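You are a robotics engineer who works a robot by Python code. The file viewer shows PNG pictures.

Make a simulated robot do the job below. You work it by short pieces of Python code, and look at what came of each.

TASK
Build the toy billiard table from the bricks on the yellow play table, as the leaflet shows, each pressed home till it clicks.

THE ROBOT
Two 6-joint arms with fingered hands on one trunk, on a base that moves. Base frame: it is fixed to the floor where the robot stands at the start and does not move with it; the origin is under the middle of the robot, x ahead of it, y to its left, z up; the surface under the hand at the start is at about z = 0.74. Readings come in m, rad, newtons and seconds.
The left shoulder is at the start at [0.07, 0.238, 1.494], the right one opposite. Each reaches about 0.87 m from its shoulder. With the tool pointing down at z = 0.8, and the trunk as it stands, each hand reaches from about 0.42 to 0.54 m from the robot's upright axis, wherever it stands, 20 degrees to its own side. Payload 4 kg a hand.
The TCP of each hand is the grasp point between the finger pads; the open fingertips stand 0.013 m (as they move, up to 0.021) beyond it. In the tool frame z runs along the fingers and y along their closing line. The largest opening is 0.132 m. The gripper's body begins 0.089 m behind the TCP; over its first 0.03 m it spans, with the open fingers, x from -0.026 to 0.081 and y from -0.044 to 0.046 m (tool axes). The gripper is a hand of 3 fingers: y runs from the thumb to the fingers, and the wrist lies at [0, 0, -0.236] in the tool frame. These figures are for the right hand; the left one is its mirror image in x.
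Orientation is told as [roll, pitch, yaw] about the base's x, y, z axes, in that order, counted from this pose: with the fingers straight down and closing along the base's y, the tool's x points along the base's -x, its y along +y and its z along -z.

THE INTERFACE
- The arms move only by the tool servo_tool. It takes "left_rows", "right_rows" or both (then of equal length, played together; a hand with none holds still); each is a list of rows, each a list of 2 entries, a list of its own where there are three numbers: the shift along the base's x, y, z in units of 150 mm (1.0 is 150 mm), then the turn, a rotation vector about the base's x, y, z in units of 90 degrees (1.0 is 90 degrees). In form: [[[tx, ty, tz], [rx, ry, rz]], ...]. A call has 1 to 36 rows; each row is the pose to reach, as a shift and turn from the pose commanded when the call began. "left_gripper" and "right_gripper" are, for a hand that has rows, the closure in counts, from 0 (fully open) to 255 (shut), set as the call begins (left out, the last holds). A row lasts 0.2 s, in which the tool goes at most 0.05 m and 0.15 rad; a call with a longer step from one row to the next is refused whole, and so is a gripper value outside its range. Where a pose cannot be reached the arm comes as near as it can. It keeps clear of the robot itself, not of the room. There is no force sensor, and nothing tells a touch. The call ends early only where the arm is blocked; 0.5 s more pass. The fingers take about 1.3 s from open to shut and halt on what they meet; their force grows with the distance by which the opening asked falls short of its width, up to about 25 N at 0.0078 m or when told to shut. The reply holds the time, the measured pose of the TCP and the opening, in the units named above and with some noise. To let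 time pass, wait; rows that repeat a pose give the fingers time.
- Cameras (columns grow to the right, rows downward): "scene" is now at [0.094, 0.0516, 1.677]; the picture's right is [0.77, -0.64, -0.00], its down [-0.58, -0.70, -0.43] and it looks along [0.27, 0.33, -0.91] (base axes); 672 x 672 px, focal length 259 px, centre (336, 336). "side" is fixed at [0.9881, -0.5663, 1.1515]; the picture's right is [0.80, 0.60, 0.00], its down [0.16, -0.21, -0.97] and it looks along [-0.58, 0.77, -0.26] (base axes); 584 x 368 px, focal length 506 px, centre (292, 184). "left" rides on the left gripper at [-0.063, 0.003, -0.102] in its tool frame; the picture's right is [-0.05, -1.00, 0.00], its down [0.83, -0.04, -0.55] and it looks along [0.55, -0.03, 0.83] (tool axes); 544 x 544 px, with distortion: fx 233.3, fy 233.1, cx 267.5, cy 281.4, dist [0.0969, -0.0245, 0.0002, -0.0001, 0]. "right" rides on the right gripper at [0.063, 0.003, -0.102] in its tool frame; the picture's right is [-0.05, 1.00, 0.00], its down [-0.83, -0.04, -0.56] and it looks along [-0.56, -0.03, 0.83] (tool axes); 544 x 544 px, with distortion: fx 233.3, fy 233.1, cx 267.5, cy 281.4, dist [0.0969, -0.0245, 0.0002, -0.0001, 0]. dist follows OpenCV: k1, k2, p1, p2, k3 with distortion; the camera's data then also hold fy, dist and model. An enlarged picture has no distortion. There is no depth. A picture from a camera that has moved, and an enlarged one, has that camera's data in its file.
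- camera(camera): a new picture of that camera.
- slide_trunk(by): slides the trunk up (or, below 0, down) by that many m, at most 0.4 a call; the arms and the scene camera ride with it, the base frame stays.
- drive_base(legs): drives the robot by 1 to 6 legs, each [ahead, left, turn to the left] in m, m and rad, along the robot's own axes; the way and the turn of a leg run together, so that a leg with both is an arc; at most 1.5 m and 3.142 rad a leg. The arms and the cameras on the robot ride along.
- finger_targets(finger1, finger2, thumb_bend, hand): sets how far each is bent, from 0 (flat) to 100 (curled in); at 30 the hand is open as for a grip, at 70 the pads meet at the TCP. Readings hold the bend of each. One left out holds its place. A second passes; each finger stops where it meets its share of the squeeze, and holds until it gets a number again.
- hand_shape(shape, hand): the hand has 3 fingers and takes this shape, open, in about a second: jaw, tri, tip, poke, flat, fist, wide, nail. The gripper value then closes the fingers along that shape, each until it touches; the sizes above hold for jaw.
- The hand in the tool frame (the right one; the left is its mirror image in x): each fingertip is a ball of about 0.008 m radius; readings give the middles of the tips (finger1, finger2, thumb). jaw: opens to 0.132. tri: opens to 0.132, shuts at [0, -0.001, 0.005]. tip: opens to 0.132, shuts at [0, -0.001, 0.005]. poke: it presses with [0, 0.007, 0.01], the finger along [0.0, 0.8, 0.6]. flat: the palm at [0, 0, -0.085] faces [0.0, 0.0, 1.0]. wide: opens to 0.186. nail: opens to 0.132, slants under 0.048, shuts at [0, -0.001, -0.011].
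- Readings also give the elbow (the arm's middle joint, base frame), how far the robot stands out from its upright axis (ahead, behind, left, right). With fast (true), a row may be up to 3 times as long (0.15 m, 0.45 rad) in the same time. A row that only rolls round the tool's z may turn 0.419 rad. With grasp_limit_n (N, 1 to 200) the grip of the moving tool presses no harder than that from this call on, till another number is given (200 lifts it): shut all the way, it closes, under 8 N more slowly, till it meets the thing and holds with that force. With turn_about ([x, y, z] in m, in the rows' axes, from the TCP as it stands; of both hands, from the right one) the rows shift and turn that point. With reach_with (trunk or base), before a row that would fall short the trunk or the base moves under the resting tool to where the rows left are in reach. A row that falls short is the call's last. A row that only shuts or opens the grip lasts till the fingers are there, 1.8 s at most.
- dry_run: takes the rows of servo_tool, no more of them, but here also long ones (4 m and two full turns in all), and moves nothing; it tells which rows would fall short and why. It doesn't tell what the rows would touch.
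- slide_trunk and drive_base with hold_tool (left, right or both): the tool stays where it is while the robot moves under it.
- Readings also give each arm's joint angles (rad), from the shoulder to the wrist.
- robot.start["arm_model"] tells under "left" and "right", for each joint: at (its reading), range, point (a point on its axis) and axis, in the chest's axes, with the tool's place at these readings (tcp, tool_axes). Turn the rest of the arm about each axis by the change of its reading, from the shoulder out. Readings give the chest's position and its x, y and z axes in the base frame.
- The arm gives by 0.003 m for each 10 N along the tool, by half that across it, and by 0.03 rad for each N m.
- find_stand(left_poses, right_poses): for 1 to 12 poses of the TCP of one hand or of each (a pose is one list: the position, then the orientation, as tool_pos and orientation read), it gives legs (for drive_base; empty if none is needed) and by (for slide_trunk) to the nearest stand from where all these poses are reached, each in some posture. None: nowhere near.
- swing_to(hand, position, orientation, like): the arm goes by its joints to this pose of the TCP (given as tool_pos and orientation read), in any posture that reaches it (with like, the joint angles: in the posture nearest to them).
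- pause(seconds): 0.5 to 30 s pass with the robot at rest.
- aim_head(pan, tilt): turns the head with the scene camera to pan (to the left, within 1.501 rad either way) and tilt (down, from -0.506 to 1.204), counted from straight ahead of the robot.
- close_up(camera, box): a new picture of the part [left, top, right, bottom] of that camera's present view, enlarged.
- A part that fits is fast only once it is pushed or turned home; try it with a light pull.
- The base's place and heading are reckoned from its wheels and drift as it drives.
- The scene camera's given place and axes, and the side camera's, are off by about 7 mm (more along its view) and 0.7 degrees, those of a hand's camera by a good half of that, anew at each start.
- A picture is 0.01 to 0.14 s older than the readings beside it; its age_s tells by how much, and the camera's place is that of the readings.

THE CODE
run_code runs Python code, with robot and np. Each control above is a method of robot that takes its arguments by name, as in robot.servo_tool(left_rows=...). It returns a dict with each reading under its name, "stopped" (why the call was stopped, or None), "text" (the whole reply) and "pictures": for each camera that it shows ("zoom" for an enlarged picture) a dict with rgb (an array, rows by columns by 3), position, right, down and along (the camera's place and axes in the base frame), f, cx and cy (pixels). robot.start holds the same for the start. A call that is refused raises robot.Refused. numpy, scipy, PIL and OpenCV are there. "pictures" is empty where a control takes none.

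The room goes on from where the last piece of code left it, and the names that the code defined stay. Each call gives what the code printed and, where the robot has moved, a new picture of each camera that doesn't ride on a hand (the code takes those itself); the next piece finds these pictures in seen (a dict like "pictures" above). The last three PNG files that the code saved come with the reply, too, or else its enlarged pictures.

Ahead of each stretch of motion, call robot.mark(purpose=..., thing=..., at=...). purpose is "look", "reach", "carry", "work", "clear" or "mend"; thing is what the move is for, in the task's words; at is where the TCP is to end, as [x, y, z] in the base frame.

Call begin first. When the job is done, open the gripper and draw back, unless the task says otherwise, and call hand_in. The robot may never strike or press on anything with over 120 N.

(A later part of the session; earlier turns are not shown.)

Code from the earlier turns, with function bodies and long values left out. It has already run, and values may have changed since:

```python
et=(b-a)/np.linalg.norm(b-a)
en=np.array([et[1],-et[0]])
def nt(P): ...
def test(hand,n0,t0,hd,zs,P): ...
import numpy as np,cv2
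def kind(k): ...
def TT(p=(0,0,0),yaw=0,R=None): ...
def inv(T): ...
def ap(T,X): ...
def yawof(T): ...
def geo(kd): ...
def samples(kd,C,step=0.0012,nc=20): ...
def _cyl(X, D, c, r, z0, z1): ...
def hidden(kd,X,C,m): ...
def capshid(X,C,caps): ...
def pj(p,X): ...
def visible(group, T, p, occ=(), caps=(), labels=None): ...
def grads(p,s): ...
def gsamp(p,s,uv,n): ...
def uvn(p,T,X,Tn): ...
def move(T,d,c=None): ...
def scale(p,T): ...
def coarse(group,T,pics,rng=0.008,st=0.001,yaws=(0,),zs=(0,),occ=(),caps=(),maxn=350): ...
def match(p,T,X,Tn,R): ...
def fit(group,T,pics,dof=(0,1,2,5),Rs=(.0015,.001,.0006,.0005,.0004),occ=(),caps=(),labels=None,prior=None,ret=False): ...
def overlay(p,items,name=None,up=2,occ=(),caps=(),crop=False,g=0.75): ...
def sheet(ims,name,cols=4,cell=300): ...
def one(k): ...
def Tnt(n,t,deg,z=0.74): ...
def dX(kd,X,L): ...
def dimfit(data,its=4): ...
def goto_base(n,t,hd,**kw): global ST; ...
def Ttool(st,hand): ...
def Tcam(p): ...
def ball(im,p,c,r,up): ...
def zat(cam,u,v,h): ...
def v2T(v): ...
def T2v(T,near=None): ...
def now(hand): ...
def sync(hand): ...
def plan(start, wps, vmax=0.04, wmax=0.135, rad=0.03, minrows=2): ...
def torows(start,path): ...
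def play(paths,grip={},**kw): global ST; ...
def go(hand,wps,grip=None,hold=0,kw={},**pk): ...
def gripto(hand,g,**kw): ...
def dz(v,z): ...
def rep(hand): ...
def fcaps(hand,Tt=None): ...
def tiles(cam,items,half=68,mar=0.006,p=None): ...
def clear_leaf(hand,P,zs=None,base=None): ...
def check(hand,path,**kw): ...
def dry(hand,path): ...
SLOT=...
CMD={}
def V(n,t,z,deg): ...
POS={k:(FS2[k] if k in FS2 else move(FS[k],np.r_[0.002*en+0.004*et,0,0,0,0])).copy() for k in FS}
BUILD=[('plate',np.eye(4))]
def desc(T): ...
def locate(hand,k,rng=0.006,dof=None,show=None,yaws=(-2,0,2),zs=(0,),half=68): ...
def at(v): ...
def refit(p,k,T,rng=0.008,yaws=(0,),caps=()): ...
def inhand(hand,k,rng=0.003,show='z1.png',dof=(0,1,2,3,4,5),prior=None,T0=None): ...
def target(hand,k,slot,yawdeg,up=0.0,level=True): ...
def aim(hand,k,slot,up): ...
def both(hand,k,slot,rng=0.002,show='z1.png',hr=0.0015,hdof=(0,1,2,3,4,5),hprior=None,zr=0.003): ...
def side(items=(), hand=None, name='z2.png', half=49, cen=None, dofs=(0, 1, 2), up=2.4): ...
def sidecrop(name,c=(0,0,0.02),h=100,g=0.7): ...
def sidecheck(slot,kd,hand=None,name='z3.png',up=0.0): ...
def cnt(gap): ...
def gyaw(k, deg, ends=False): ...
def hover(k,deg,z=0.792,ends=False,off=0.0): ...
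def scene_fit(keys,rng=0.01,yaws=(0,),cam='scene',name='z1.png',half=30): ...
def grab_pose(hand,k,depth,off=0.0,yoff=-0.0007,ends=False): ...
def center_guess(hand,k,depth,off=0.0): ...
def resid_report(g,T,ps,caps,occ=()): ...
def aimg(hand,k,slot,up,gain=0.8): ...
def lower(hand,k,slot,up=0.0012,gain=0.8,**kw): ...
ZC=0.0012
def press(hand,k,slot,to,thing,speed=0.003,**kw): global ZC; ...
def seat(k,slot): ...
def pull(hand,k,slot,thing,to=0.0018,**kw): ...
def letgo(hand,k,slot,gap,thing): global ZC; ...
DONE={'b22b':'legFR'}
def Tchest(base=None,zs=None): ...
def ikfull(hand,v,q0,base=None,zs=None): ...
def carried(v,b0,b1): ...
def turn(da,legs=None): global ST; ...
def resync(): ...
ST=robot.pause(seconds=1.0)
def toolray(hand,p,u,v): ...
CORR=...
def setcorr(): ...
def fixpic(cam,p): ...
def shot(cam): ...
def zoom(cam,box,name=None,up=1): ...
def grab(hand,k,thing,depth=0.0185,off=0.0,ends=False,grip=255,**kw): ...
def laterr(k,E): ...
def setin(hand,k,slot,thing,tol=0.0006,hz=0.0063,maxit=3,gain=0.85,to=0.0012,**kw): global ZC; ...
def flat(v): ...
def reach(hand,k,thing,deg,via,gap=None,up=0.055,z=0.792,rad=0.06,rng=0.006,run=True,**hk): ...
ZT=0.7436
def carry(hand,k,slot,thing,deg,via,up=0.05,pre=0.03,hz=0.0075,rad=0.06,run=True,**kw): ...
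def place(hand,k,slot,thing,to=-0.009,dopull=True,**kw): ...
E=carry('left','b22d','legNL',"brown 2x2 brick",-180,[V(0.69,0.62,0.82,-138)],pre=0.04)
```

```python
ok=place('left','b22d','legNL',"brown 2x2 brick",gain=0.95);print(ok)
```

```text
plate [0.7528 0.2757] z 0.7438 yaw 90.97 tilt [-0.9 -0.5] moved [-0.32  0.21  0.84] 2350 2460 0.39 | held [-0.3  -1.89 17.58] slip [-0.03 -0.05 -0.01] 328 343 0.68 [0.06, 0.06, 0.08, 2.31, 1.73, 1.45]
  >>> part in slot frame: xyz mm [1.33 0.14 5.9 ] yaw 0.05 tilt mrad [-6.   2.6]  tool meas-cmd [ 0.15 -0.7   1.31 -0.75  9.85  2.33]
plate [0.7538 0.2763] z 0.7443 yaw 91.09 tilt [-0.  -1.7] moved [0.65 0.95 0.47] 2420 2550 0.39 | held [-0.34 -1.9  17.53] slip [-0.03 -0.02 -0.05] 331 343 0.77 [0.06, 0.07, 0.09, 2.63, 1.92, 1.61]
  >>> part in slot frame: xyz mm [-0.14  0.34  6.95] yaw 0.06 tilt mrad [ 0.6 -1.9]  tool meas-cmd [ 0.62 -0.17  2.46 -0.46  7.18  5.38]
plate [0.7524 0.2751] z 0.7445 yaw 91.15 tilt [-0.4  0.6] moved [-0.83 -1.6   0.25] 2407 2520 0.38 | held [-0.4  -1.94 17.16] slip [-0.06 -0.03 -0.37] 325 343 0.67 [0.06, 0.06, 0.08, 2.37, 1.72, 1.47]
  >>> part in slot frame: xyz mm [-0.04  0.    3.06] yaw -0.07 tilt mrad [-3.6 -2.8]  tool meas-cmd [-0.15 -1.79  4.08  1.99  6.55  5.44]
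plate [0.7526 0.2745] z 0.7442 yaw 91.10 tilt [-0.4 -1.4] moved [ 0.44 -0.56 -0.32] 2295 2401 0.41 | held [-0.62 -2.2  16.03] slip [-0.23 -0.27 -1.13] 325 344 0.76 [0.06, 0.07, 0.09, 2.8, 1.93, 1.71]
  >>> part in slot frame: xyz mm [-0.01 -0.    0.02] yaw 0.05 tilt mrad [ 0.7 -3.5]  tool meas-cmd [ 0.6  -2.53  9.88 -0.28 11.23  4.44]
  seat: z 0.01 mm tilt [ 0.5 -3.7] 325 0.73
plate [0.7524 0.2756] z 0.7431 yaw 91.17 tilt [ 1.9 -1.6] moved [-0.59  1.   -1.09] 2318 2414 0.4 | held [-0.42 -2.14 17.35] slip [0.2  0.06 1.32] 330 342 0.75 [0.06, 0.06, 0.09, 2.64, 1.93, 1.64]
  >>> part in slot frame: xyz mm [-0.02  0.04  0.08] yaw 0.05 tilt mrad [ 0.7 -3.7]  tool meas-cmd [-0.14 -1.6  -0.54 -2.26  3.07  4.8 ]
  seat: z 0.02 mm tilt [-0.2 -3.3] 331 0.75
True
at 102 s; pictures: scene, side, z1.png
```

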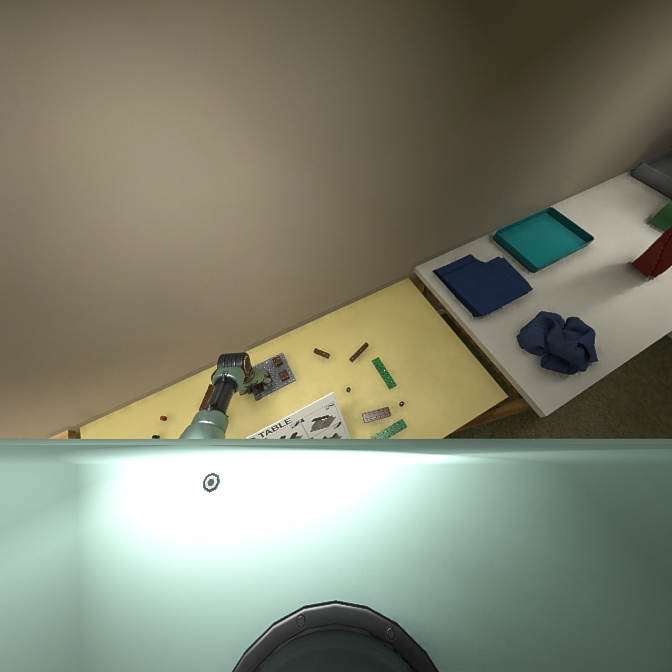

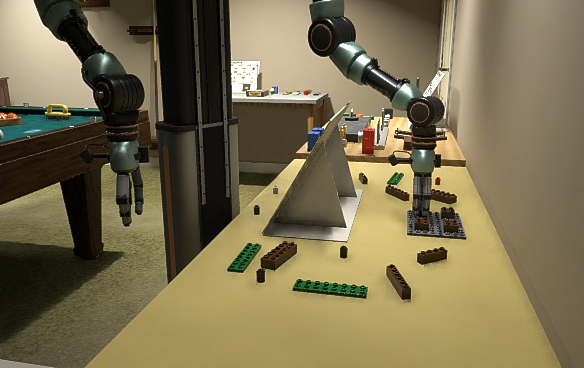

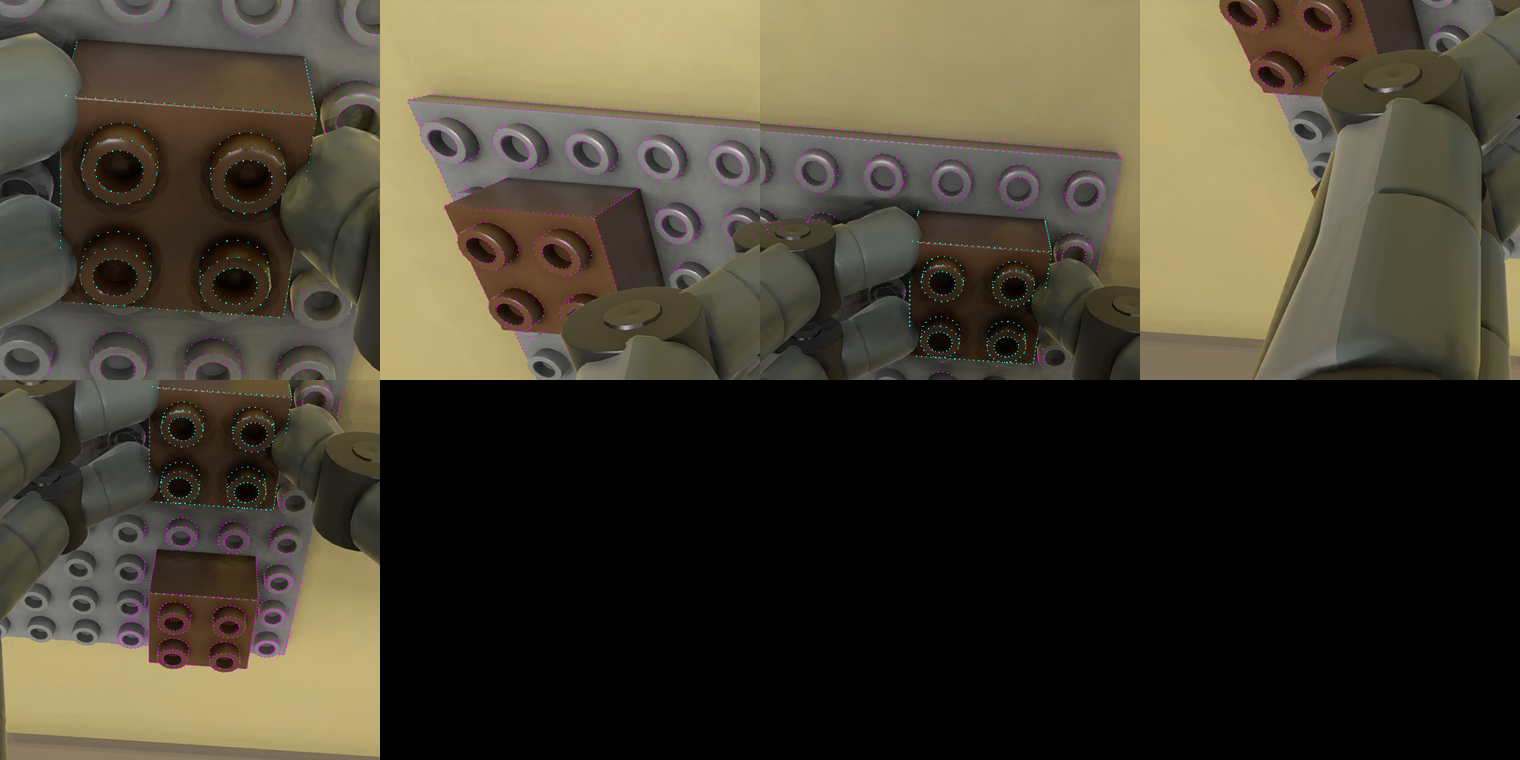

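```python
letgo('left','b22d','legNL',0.047,"brown 2x2 brick")
CORR['left']=(CORR['left'][0]+[0.0015,0.0012,0],CORR['left'][1]);setcorr()
POS['plate'][:2,3]+=now('left')[:2,:2]@[0.0015,0.0012]
reach('left','b26b',"brown 2x6 brick",-218,[])
```

```text
check left rows 11 ik err 0.000 arm clr 0.051 hand clr 0.125 qmin [-0.08  0.1   1.  ] qmax [0.04 0.48 1.32]
left nt [0.773 0.495] z 0.7934 yaw -217.6 meas-cmd mm [ 0.35 -0.29  1.43] mrad [4.3 3.8 4.8] gap 0.0484 tips [[-0.0119, 0.0323, 0.0048], [0.0123, 0.0324, 0.0051], [0.0004, -0.0333, 0.0039]] q [-0.021, 0.449, 0.0, 1.026, 0.525, -1.061, -2.014] zs 1.4942
b26b [0.7708 0.4982] z 0.7444 yaw 142.12 tilt [0. 0.] moved [-2.7  2.3  1.8] 2.6 {'n': 896, 'N': 926, 'sg': 0.42, 'sd': [0.02, 0.01, 0.04, 0.0, 0.0, 0.35]}
at 107 s; pictures: scene, side, z1.png, z2.png
```

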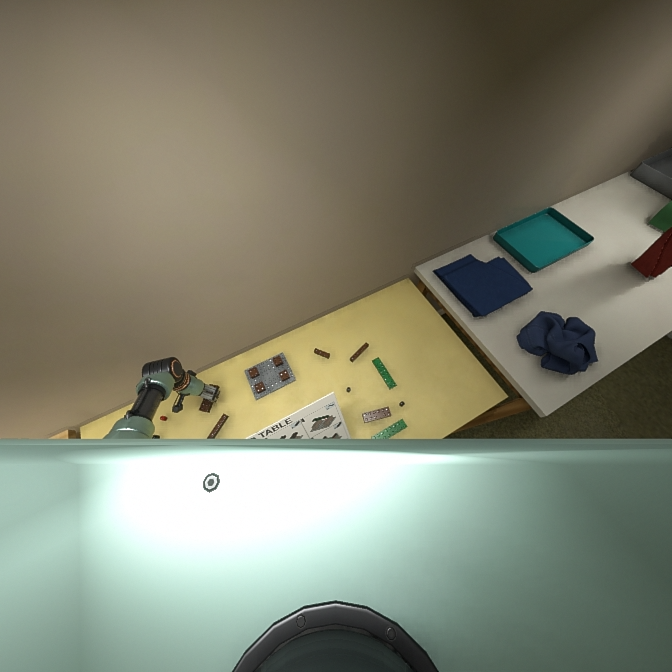

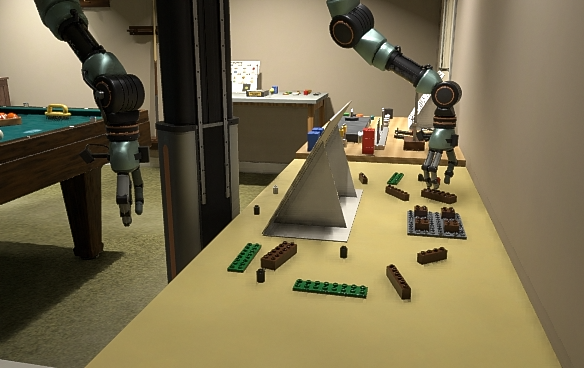

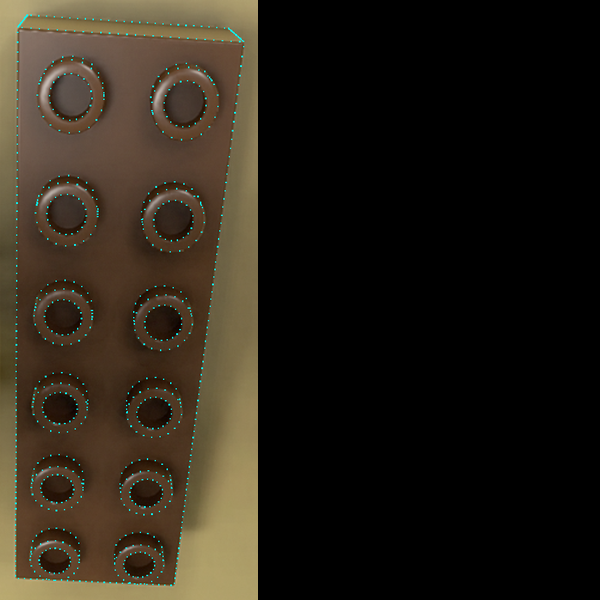

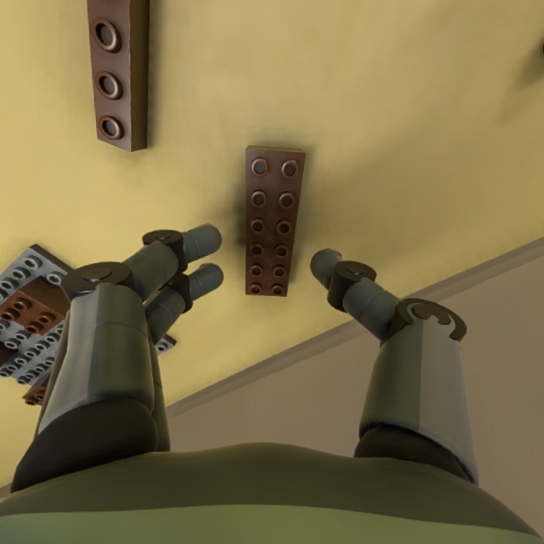

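```python
grab('left','b26b',"brown 2x6 brick",depth=0.0175)
E=carry('left','b26b','barL',"brown 2x6 brick",-180,[],up=0.06,pre=0.028)
```

```text
left nt [0.769 0.497] z 0.7615 yaw -218.2 meas-cmd mm [-0.54 -0.96  0.97] mrad [ 5.   1.  -0.6] gap 0.0282 tips [[-0.0122, 0.0198, 0.0049], [0.0117, 0.0207, 0.0053], [-0.0006, -0.0237, 0.0034]] q [0.063, 0.41, 0.0, 0.815, 0.518, -0.948, -2.107] zs 1.4942
in hand b26b pos mm [ 0.58 -1.26 17.02] up in tool mrad [ 0.5 16. ] yaw -0.03 2.34 {'n': 876, 'N': 898, 'sg': 0.51, 'sd': [0.02, 0.02, 0.02, 1.16, 0.56, 0.2]} | world [0.7705 0.498 ] z 0.7444 yaw 141.78 tilt [-7.2 -8.3]
check left rows 11 ik err 0.000 arm clr 0.072 hand clr 0.156 qmin [-0.07  0.12  0.85] qmax [0.1  0.48 1.23]
plate [0.7528 0.2746] z 0.7436 yaw 91.04 tilt [ 2.7 -0.8] moved [-1.16 -0.35  0.04] 3046 3150 0.56 | held [ 0.66 -1.31 17.17] slip [ 0.08 -0.04  0.15] 858 895 0.54 [0.02, 0.02, 0.02, 1.08, 0.64, 0.21]
  >>> part in slot frame: xyz mm [-0.03  0.78  7.62] yaw -0.16 tilt mrad [ 1.8 -1. ]  tool meas-cmd [-0.65 -1.03  0.34  1.12 -1.77 -4.84]
at 113 s; pictures: scene, side, z1.png
```

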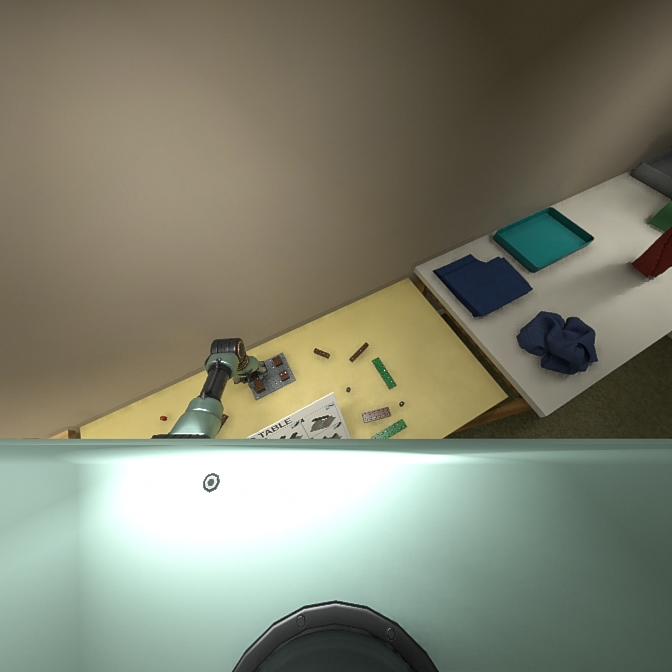

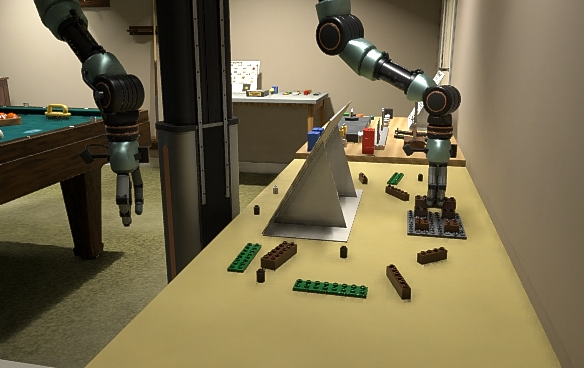

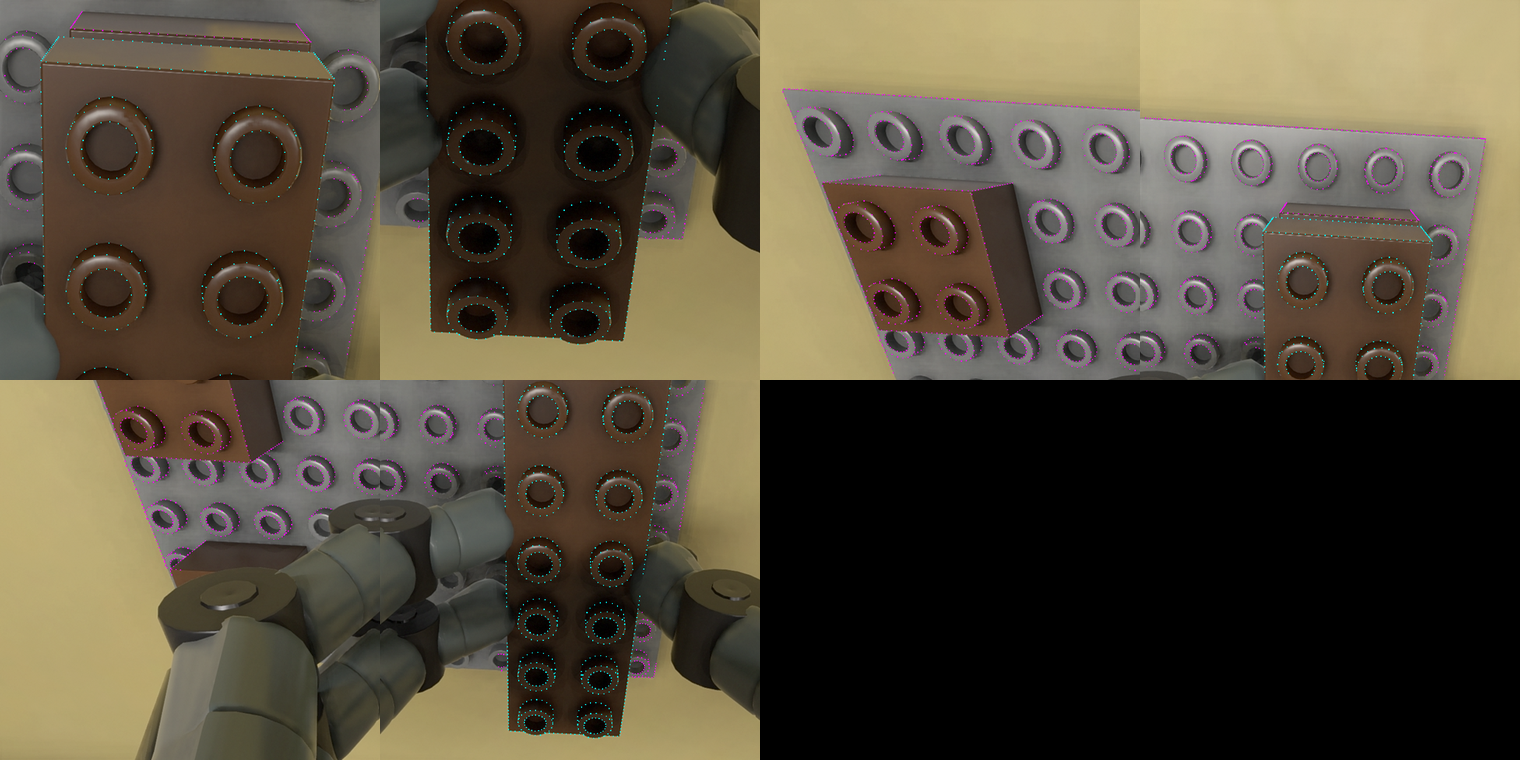

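```python
pull.__defaults__=(0.0025,)
ok=place('left','b26b','barL',"brown 2x6 brick",to=-0.011,tol=0.001,gain=0.85);print(ok)
```

```text
plate [0.7544 0.2743] z 0.7437 yaw 91.18 tilt [-1.4 -0.3] moved [1.61 0.34 0.05] 3029 3127 0.56 | held [ 0.6  -1.33 16.97] slip [-0.06 -0.02 -0.2 ] 851 892 0.58 [0.02, 0.03, 0.03, 1.15, 0.68, 0.23]
  >>> part in slot frame: xyz mm [0.08 0.04 3.71] yaw 0.07 tilt mrad [0.5 0.9]  tool meas-cmd [ 0.58 -0.77  2.68  2.67  4.8   1.52]
NOT ENTERED
False
at 114 s; pictures: scene, side, z1.png
```

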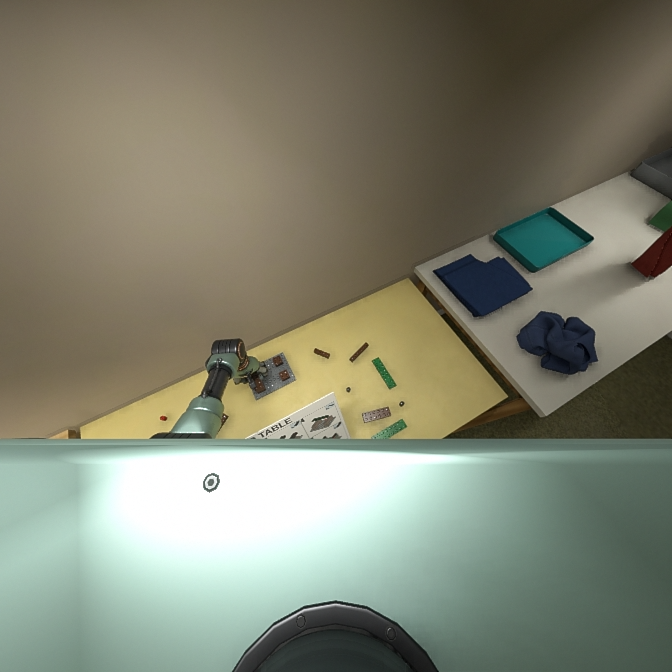

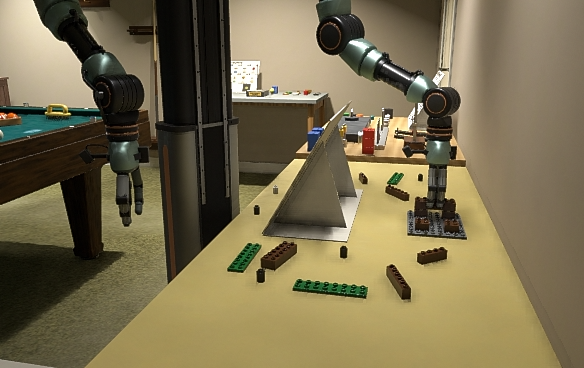

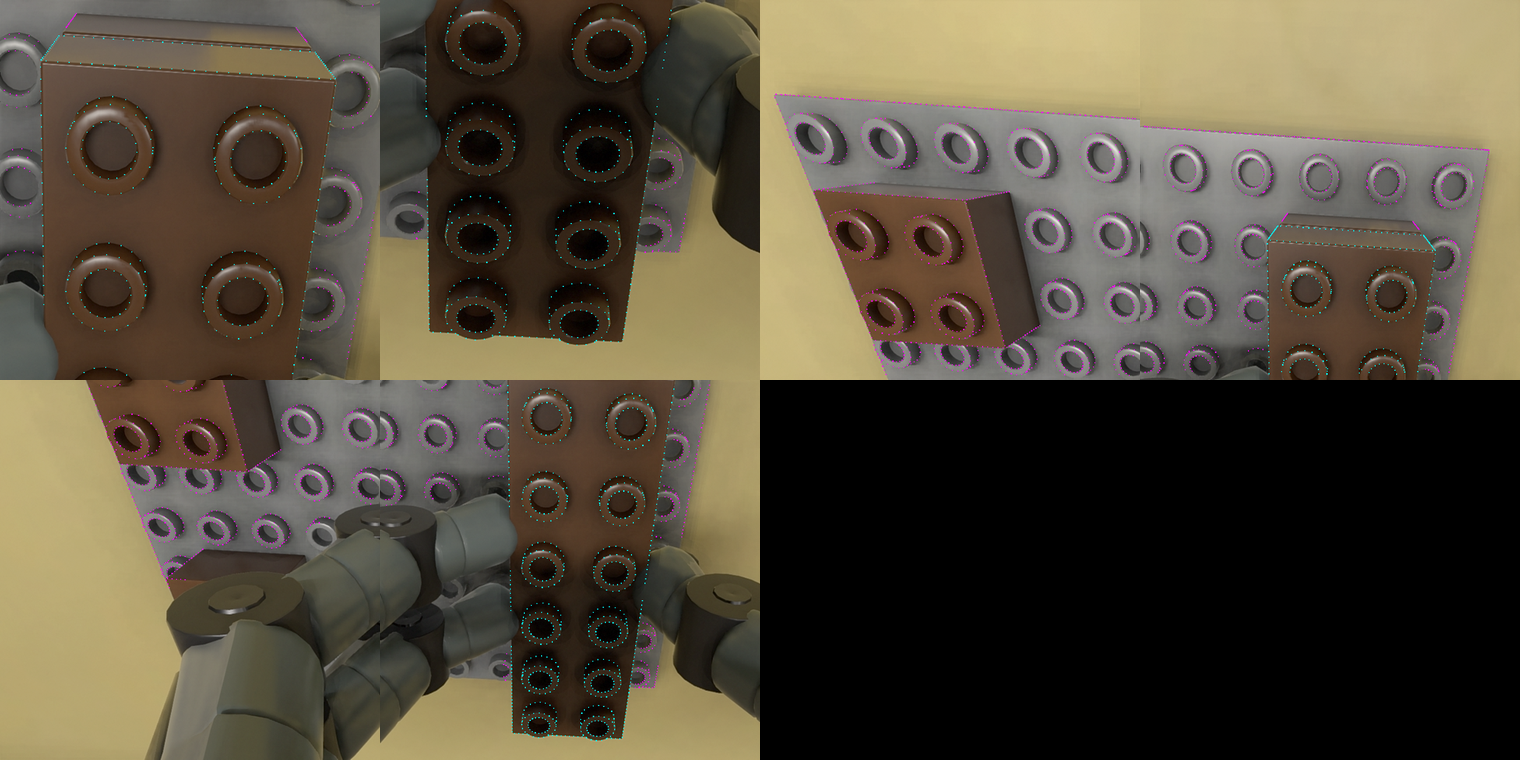

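```python
E=press('left','b26b','barL',-0.011,"brown 2x6 brick");E=seat('b26b','barL');rep('left')
```

```text
plate [0.7534 0.2737] z 0.7431 yaw 91.17 tilt [3.3 0.3] moved [-0.66 -0.89 -0.55] 2982 3089 0.56 | held [ 0.51 -1.38 15.59] slip [-0.09 -0.05 -1.38] 857 889 0.6 [0.02, 0.03, 0.03, 1.16, 0.68, 0.23]
  >>> part in slot frame: xyz mm [0.04 0.02 0.5 ] yaw 0.06 tilt mrad [5.9 6.9]  tool meas-cmd [ 0.15 -1.58  9.72  3.66  7.14  1.08]
  seat: z 0.47 mm tilt [6.8 8.2] 856 0.72
left nt [0.752 0.321] z 0.7848 yaw -178.6 meas-cmd mm [ 0.15 -1.58  9.72] mrad [3.7 7.1 1.1] gap 0.029 tips [[-0.0123, 0.019, 0.0051], [0.0118, 0.0196, 0.0042], [-0.0006, -0.0237, 0.0034]] q [0.105, 0.119, 0.0, 1.023, 0.145, -1.117, -1.141] zs 1.4938
at 116 s; pictures: scene, side, z1.png
```

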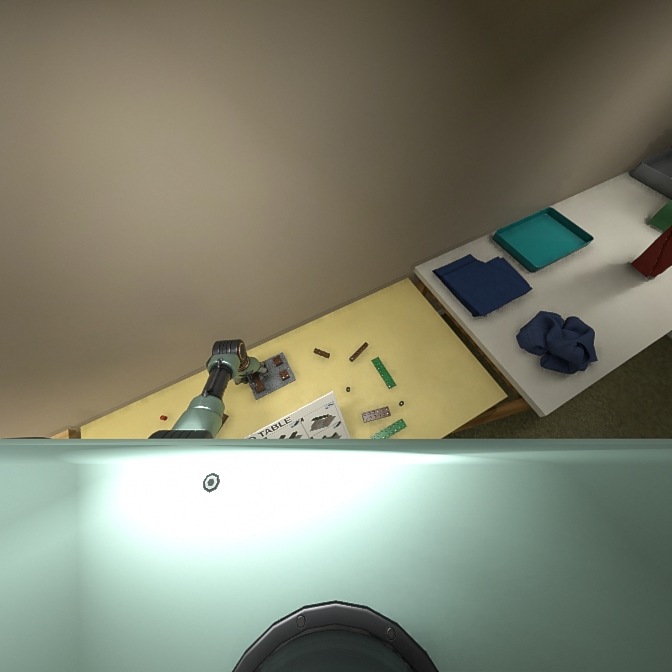

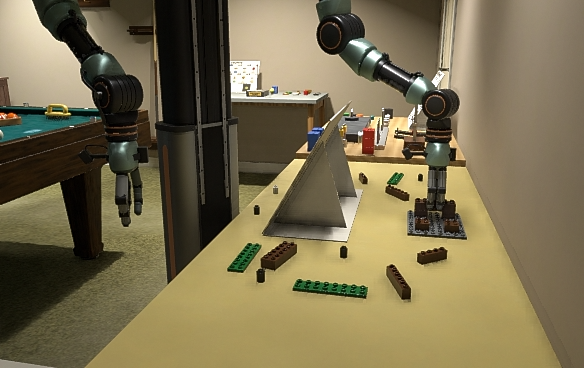

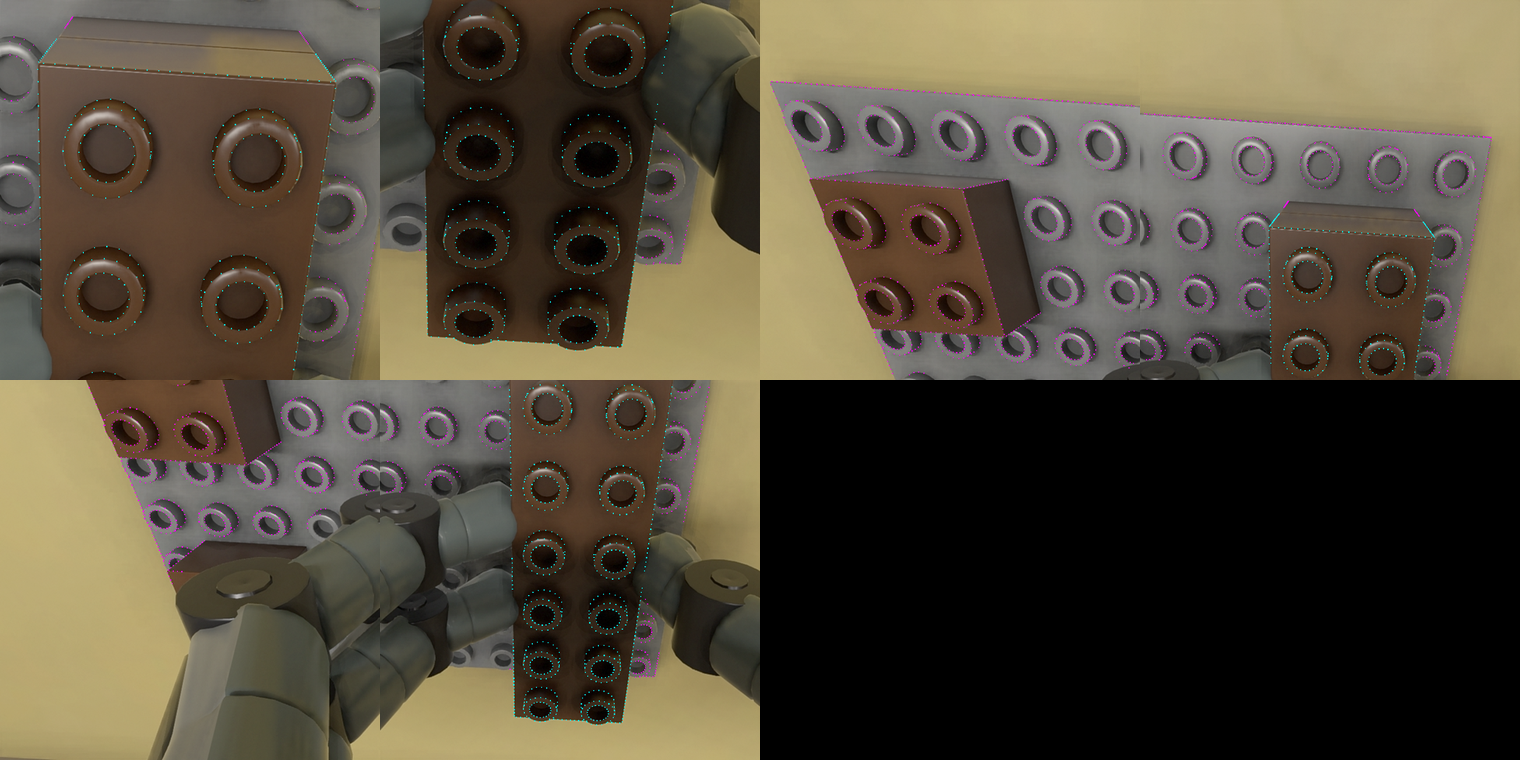

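```python
E=press('left','b26b','barL',-0.015,"brown 2x6 brick");E=seat('b26b','barL');rep('left')
```

```text
plate [0.7536 0.2728] z 0.7428 yaw 91.29 tilt [ 2.6 -0.6] moved [ 0.5  -0.79 -0.32] 2977 3091 0.55 | held [ 0.3  -1.53 14.96] slip [-0.21 -0.15 -0.63] 852 890 0.63 [0.02, 0.03, 0.03, 1.21, 0.72, 0.24]
  >>> part in slot frame: xyz mm [0.04 0.04 0.15] yaw 0.06 tilt mrad [1.  0.8]  tool meas-cmd [ 0.82 -2.54 12.47  2.75  7.9   3.32]
  seat: z 0.11 mm tilt [2.1 3. ] 855 0.75
left nt [0.752 0.319] z 0.7836 yaw -178.5 meas-cmd mm [ 0.82 -2.54 12.47] mrad [2.7 7.9 3.3] gap 0.0298 tips [[-0.0123, 0.0194, 0.0044], [0.0123, 0.0192, 0.0041], [-0.0006, -0.0237, 0.0034]] q [0.113, 0.119, 0.0, 1.007, 0.147, -1.112, -1.145] zs 1.4936
at 116 s; pictures: scene, side, z1.png
```

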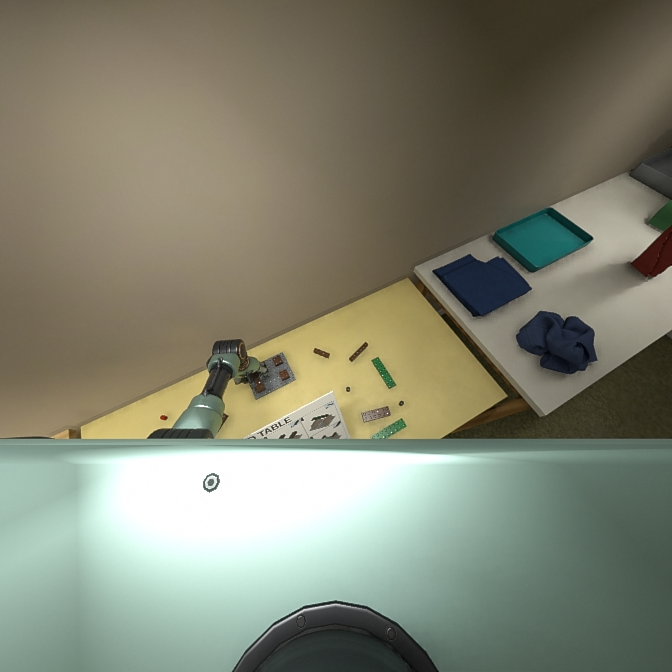

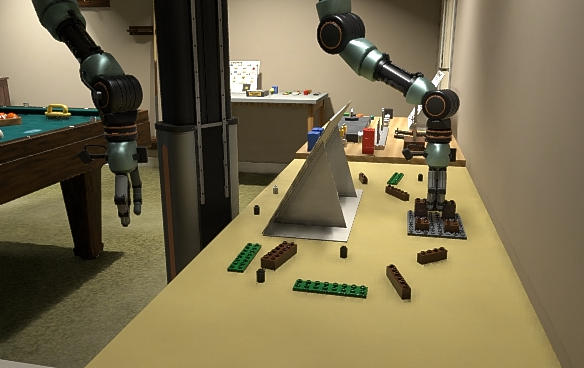

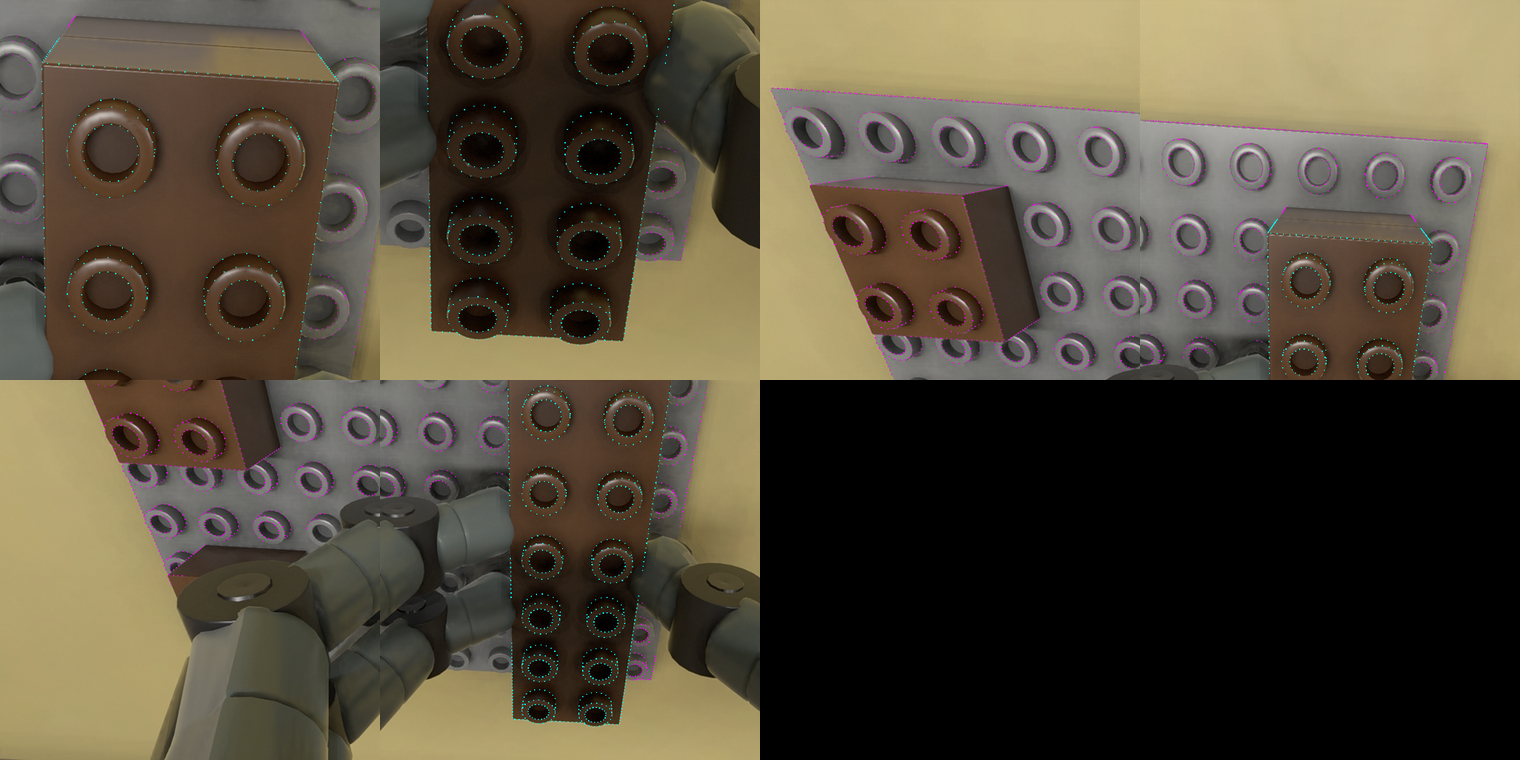

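```python
E=press('left','b26b','barL',-0.018,"brown 2x6 brick");E=seat('b26b','barL')
E=pull('left','b26b','barL',"brown 2x6 brick")
```

```text
plate [0.7533 0.2746] z 0.7446 yaw 91.19 tilt [ 0.8 -0.6] moved [-0.99  1.54  1.76] 2978 3086 0.54 | held [ 0.2  -1.88 13.66] slip [-0.1  -0.35 -1.3 ] 860 897 0.59 [0.02, 0.03, 0.03, 1.13, 0.67, 0.23]
  >>> part in slot frame: xyz mm [0.04 0.03 0.13] yaw 0.07 tilt mrad [0.7 0.9]  tool meas-cmd [ 0.07 -1.27 15.92  3.78 11.77  1.55]
  seat: z 0.09 mm tilt [1.6 2.7] 858 0.73
plate [0.7535 0.2754] z 0.7457 yaw 91.29 tilt [  8.3 -33. ] moved [-0.15  0.78  1.08] 2970 3078 0.53 | held [ 0.37 -1.65 15.42] slip [0.17 0.23 1.76] 863 902 0.65 [0.02, 0.03, 0.03, 1.29, 0.76, 0.25]
  >>> part in slot frame: xyz mm [0.03 0.04 0.18] yaw 0.04 tilt mrad [0.8 0.5]  tool meas-cmd [ 0.27 -1.05 -0.15  0.56  1.2   1.08]
  seat: z 0.15 mm tilt [1.4 2.4] 861 0.69
at 119 s; pictures: scene, side, z1.png
```

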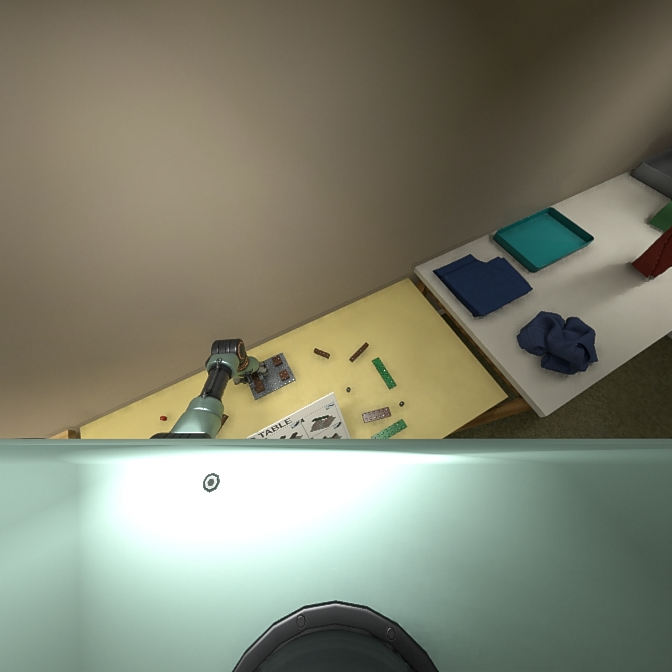

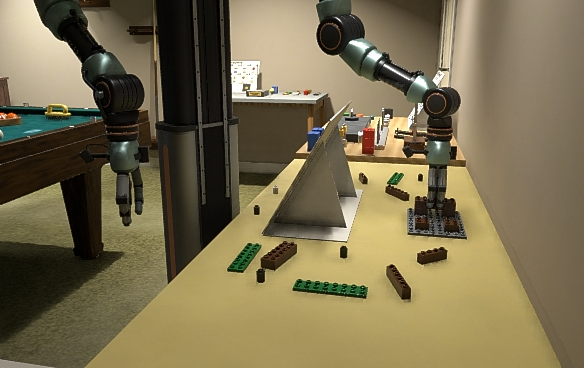

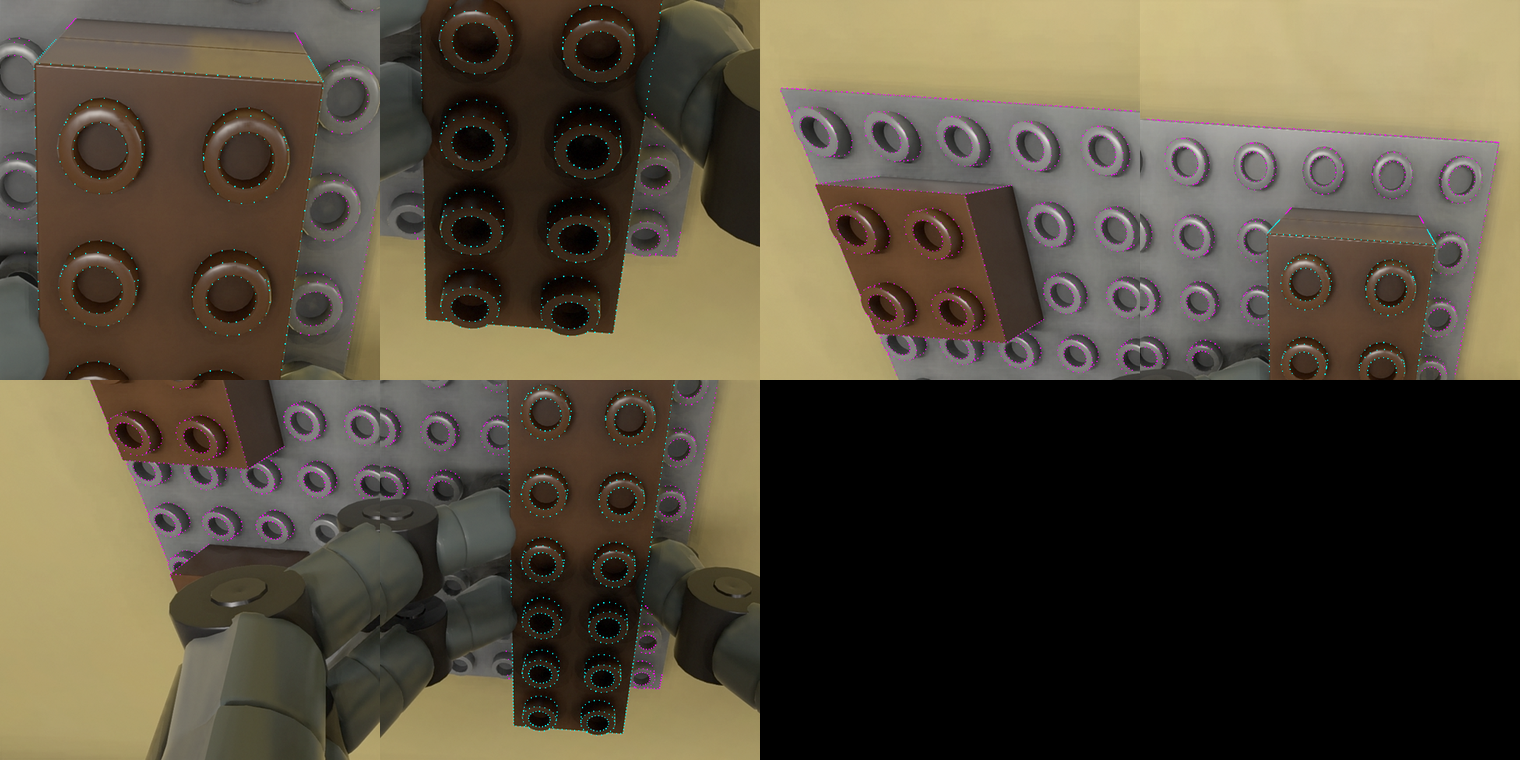

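```python
def letgo(hand,k,slot,gap,thing,neutral=0.0):
    global ZC
    v=dz(CMD[hand],neutral-ZC);robot.mark(purpose="clear",thing=thing,at=at(v));go(hand,[(v,0.004)],grip=cnt(gap));ZC=0
    BUILD.append((kind(k),SLOT[slot]));DONE[k]=slot
letgo('left','b26b','barL',0.047,"brown 2x6 brick",neutral=-0.001)
c=CMD['left'].copy();pk=hover('gC',-188,z=0.87,ends=True)
p=plan(c,[(dz(flat(c),0.06),0.025),V(0.73,0.56,0.87,-185),pk],rad=0.06);check('left',p)
robot.mark(purpose="clear",thing="brown 2x6 brick",at=at(pk))
play({'left':p});rep('left')
bL=np.array(ST['robot x, y, heading']);bR=bL+[0,0,0.975]
for s in np.linspace(0,1,6):
    b=bL+(bR-bL)*s;a=clear_leaf('left',carried(pk,bL,b),base=b);c_=clear_leaf('right',carried(CMD['right'],bL,b),base=b);print(round(s,2),np.round(a[1:],3),nt(carried(pk,bL,b)),np.round(c_[1:],3),nt(carried(CMD['right'],bL,b)))
o=scene_fit(['plate','b14a','b16a'],rng=0.008,yaws=(-1,0,1))
```

```text
check left rows 14 ik err 0.000 arm clr 0.071 hand clr 0.103 qmin [-0.82  0.13  1.07] qmax [0.1  1.02 1.48]
left nt [0.649 0.684] z 0.8693 yaw -188.1 meas-cmd mm [ 0.6  -0.07 -0.75] mrad [6.6 7.4 1.4] gap 0.0468 tips [[-0.0115, 0.0324, 0.0058], [0.0125, 0.0312, 0.0047], [0.0005, -0.0336, 0.0034]] q [-0.834, 1.019, 0.0, 1.445, 1.155, -0.672, -1.408] zs 1.4935
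0.0 [0.    0.172 0.111] [0.648 0.684] [0.    0.337 0.23 ] [ 0.151 -0.047]
0.2 [0.    0.194 0.134] [0.556 0.753] [0.    0.298 0.197] [ 0.21  -0.061]
0.4 [0.    0.245 0.182] [0.452 0.802] [0.    0.255 0.159] [ 0.27  -0.064]
0.6 [0.    0.312 0.236] [0.34 0.83] [0.    0.208 0.118] [ 0.33  -0.055]
0.8 [0.    0.381 0.293] [0.225 0.836] [0.    0.158 0.074] [ 0.387 -0.034]
1.0 [0.    0.447 0.349] [0.112 0.819] [0.    0.104 0.029] [ 0.438 -0.003]
scene plate [0.7496 0.2683] z 0.7428 yaw 91.42 tilt [0. 0.] vs POS nt [-0.004 -0.007] 2.07 5161 5335 0.61
scene b14a [0.7372 0.057 ] z 0.7428 yaw 39.49 tilt [0. 0.] vs POS nt [-0.002  0.001] 2.66 443 461 0.48
scene b16a [ 0.675  -0.0737] z 0.7428 yaw 108.78 tilt [0. 0.] vs POS nt [-0.     0.001] 2.93 623 653 0.35
at 124 s; pictures: scene, side, z1.png
```

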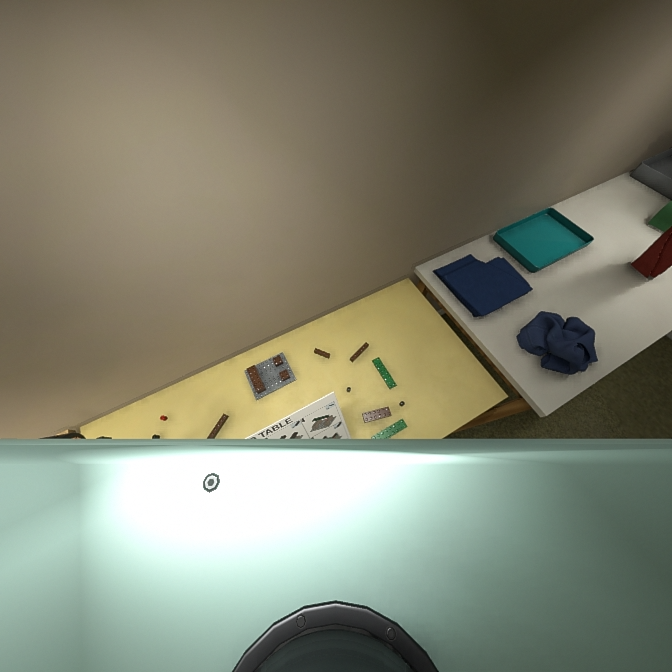

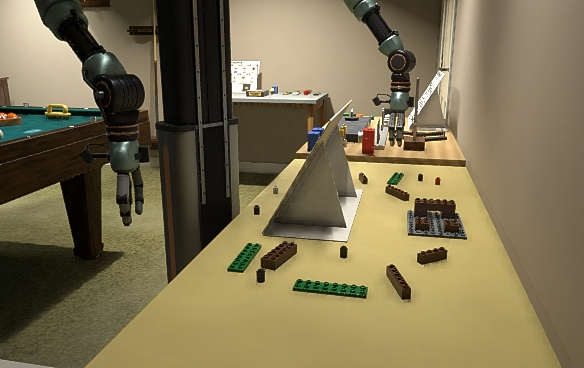

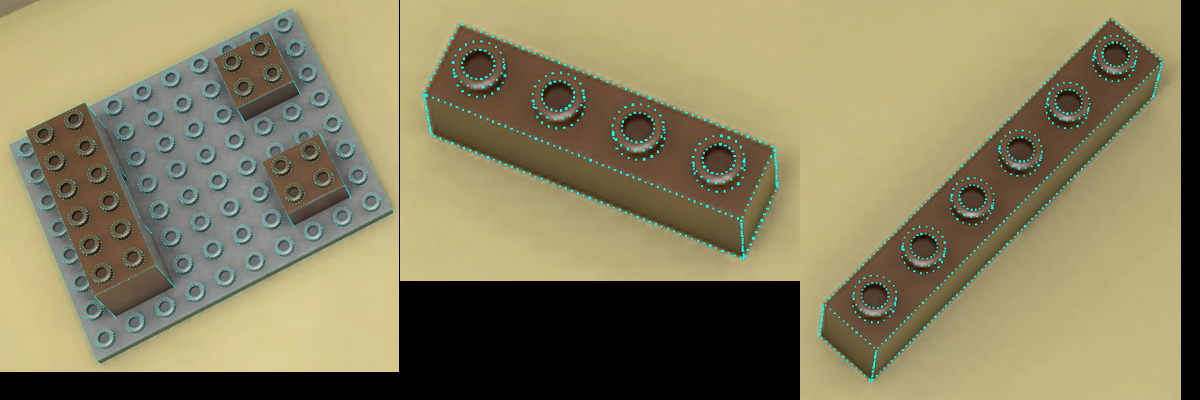

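```python
robot.mark(purpose="reach",thing="brown 2x6 brick",at=at(np.r_[POS['b26a'][:2,3],0.761]))
turn(0.975)
ST=robot.pause(seconds=1.0);resync()
o=scene_fit(['plate','b14a'],rng=0.016,yaws=(-2,-1,0,1),name='z2.png')
POS['plate']=TT([*(o['plate'][:2,3]-0.0030*en+0.009*et),ZT],yawof(o['plate'])+np.radians(0.15))
ims=locate('right','b26a',0.012,yaws=(-3,-1.5,0,1.5,3));sheet(ims,'z1.png',2,500);rep('right')
```

```text
left meas-carried [ 2.7 -6.2  0.3  5.3  5.2 -6.3]
right meas-carried [-0.9 -7.9 -2.3 -3.9 -3.4 -5.8]
base [0.258 0.251] heading 28.2 zs 1.4941
left resync [-0.9  0.9  0.4  5.3  3.1  0.3] reading-cam [ 1.9 -0.4  0.1]
right resync [-0.1 -0.3 -2.3 -4.  -3.7 -1.2] reading-cam [-0.2 -1.4  2.6]
scene plate [0.7573 0.2588] z 0.7428 yaw 90.61 tilt [0. 0.] vs POS nt [ 0.004 -0.017] 2.26 5199 5348 0.75
scene b14a [0.7417 0.0468] z 0.7428 yaw 38.64 tilt [0. 0.] vs POS nt [ 0.002 -0.009] 2.82 446 460 0.71
b26a [ 0.4432 -0.0087] z 0.7419 yaw 75.98 tilt [0. 0.] moved [-0.  -0.5 -2.4] 2.48 {'n': 898, 'N': 928, 'sg': 0.63, 'sd': [0.02, 0.03, 0.09, 0.0, 0.0, 0.56]}
right nt [ 0.439 -0.005] z 0.8277 yaw 76.1 meas-cmd mm [ 0.    0.   -2.25] mrad [-4.  -3.7  0. ] gap 0.0491 tips [[0.0117, 0.0333, 0.0053], [-0.0117, 0.0333, 0.0049], [-0.0004, -0.0326, 0.004]] q [-0.99, 0.271, 0.0, 1.831, 0.197, -0.829, -2.313] zs 1.4941
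at 128 s; pictures: scene, side, z2.png, z1.png
```

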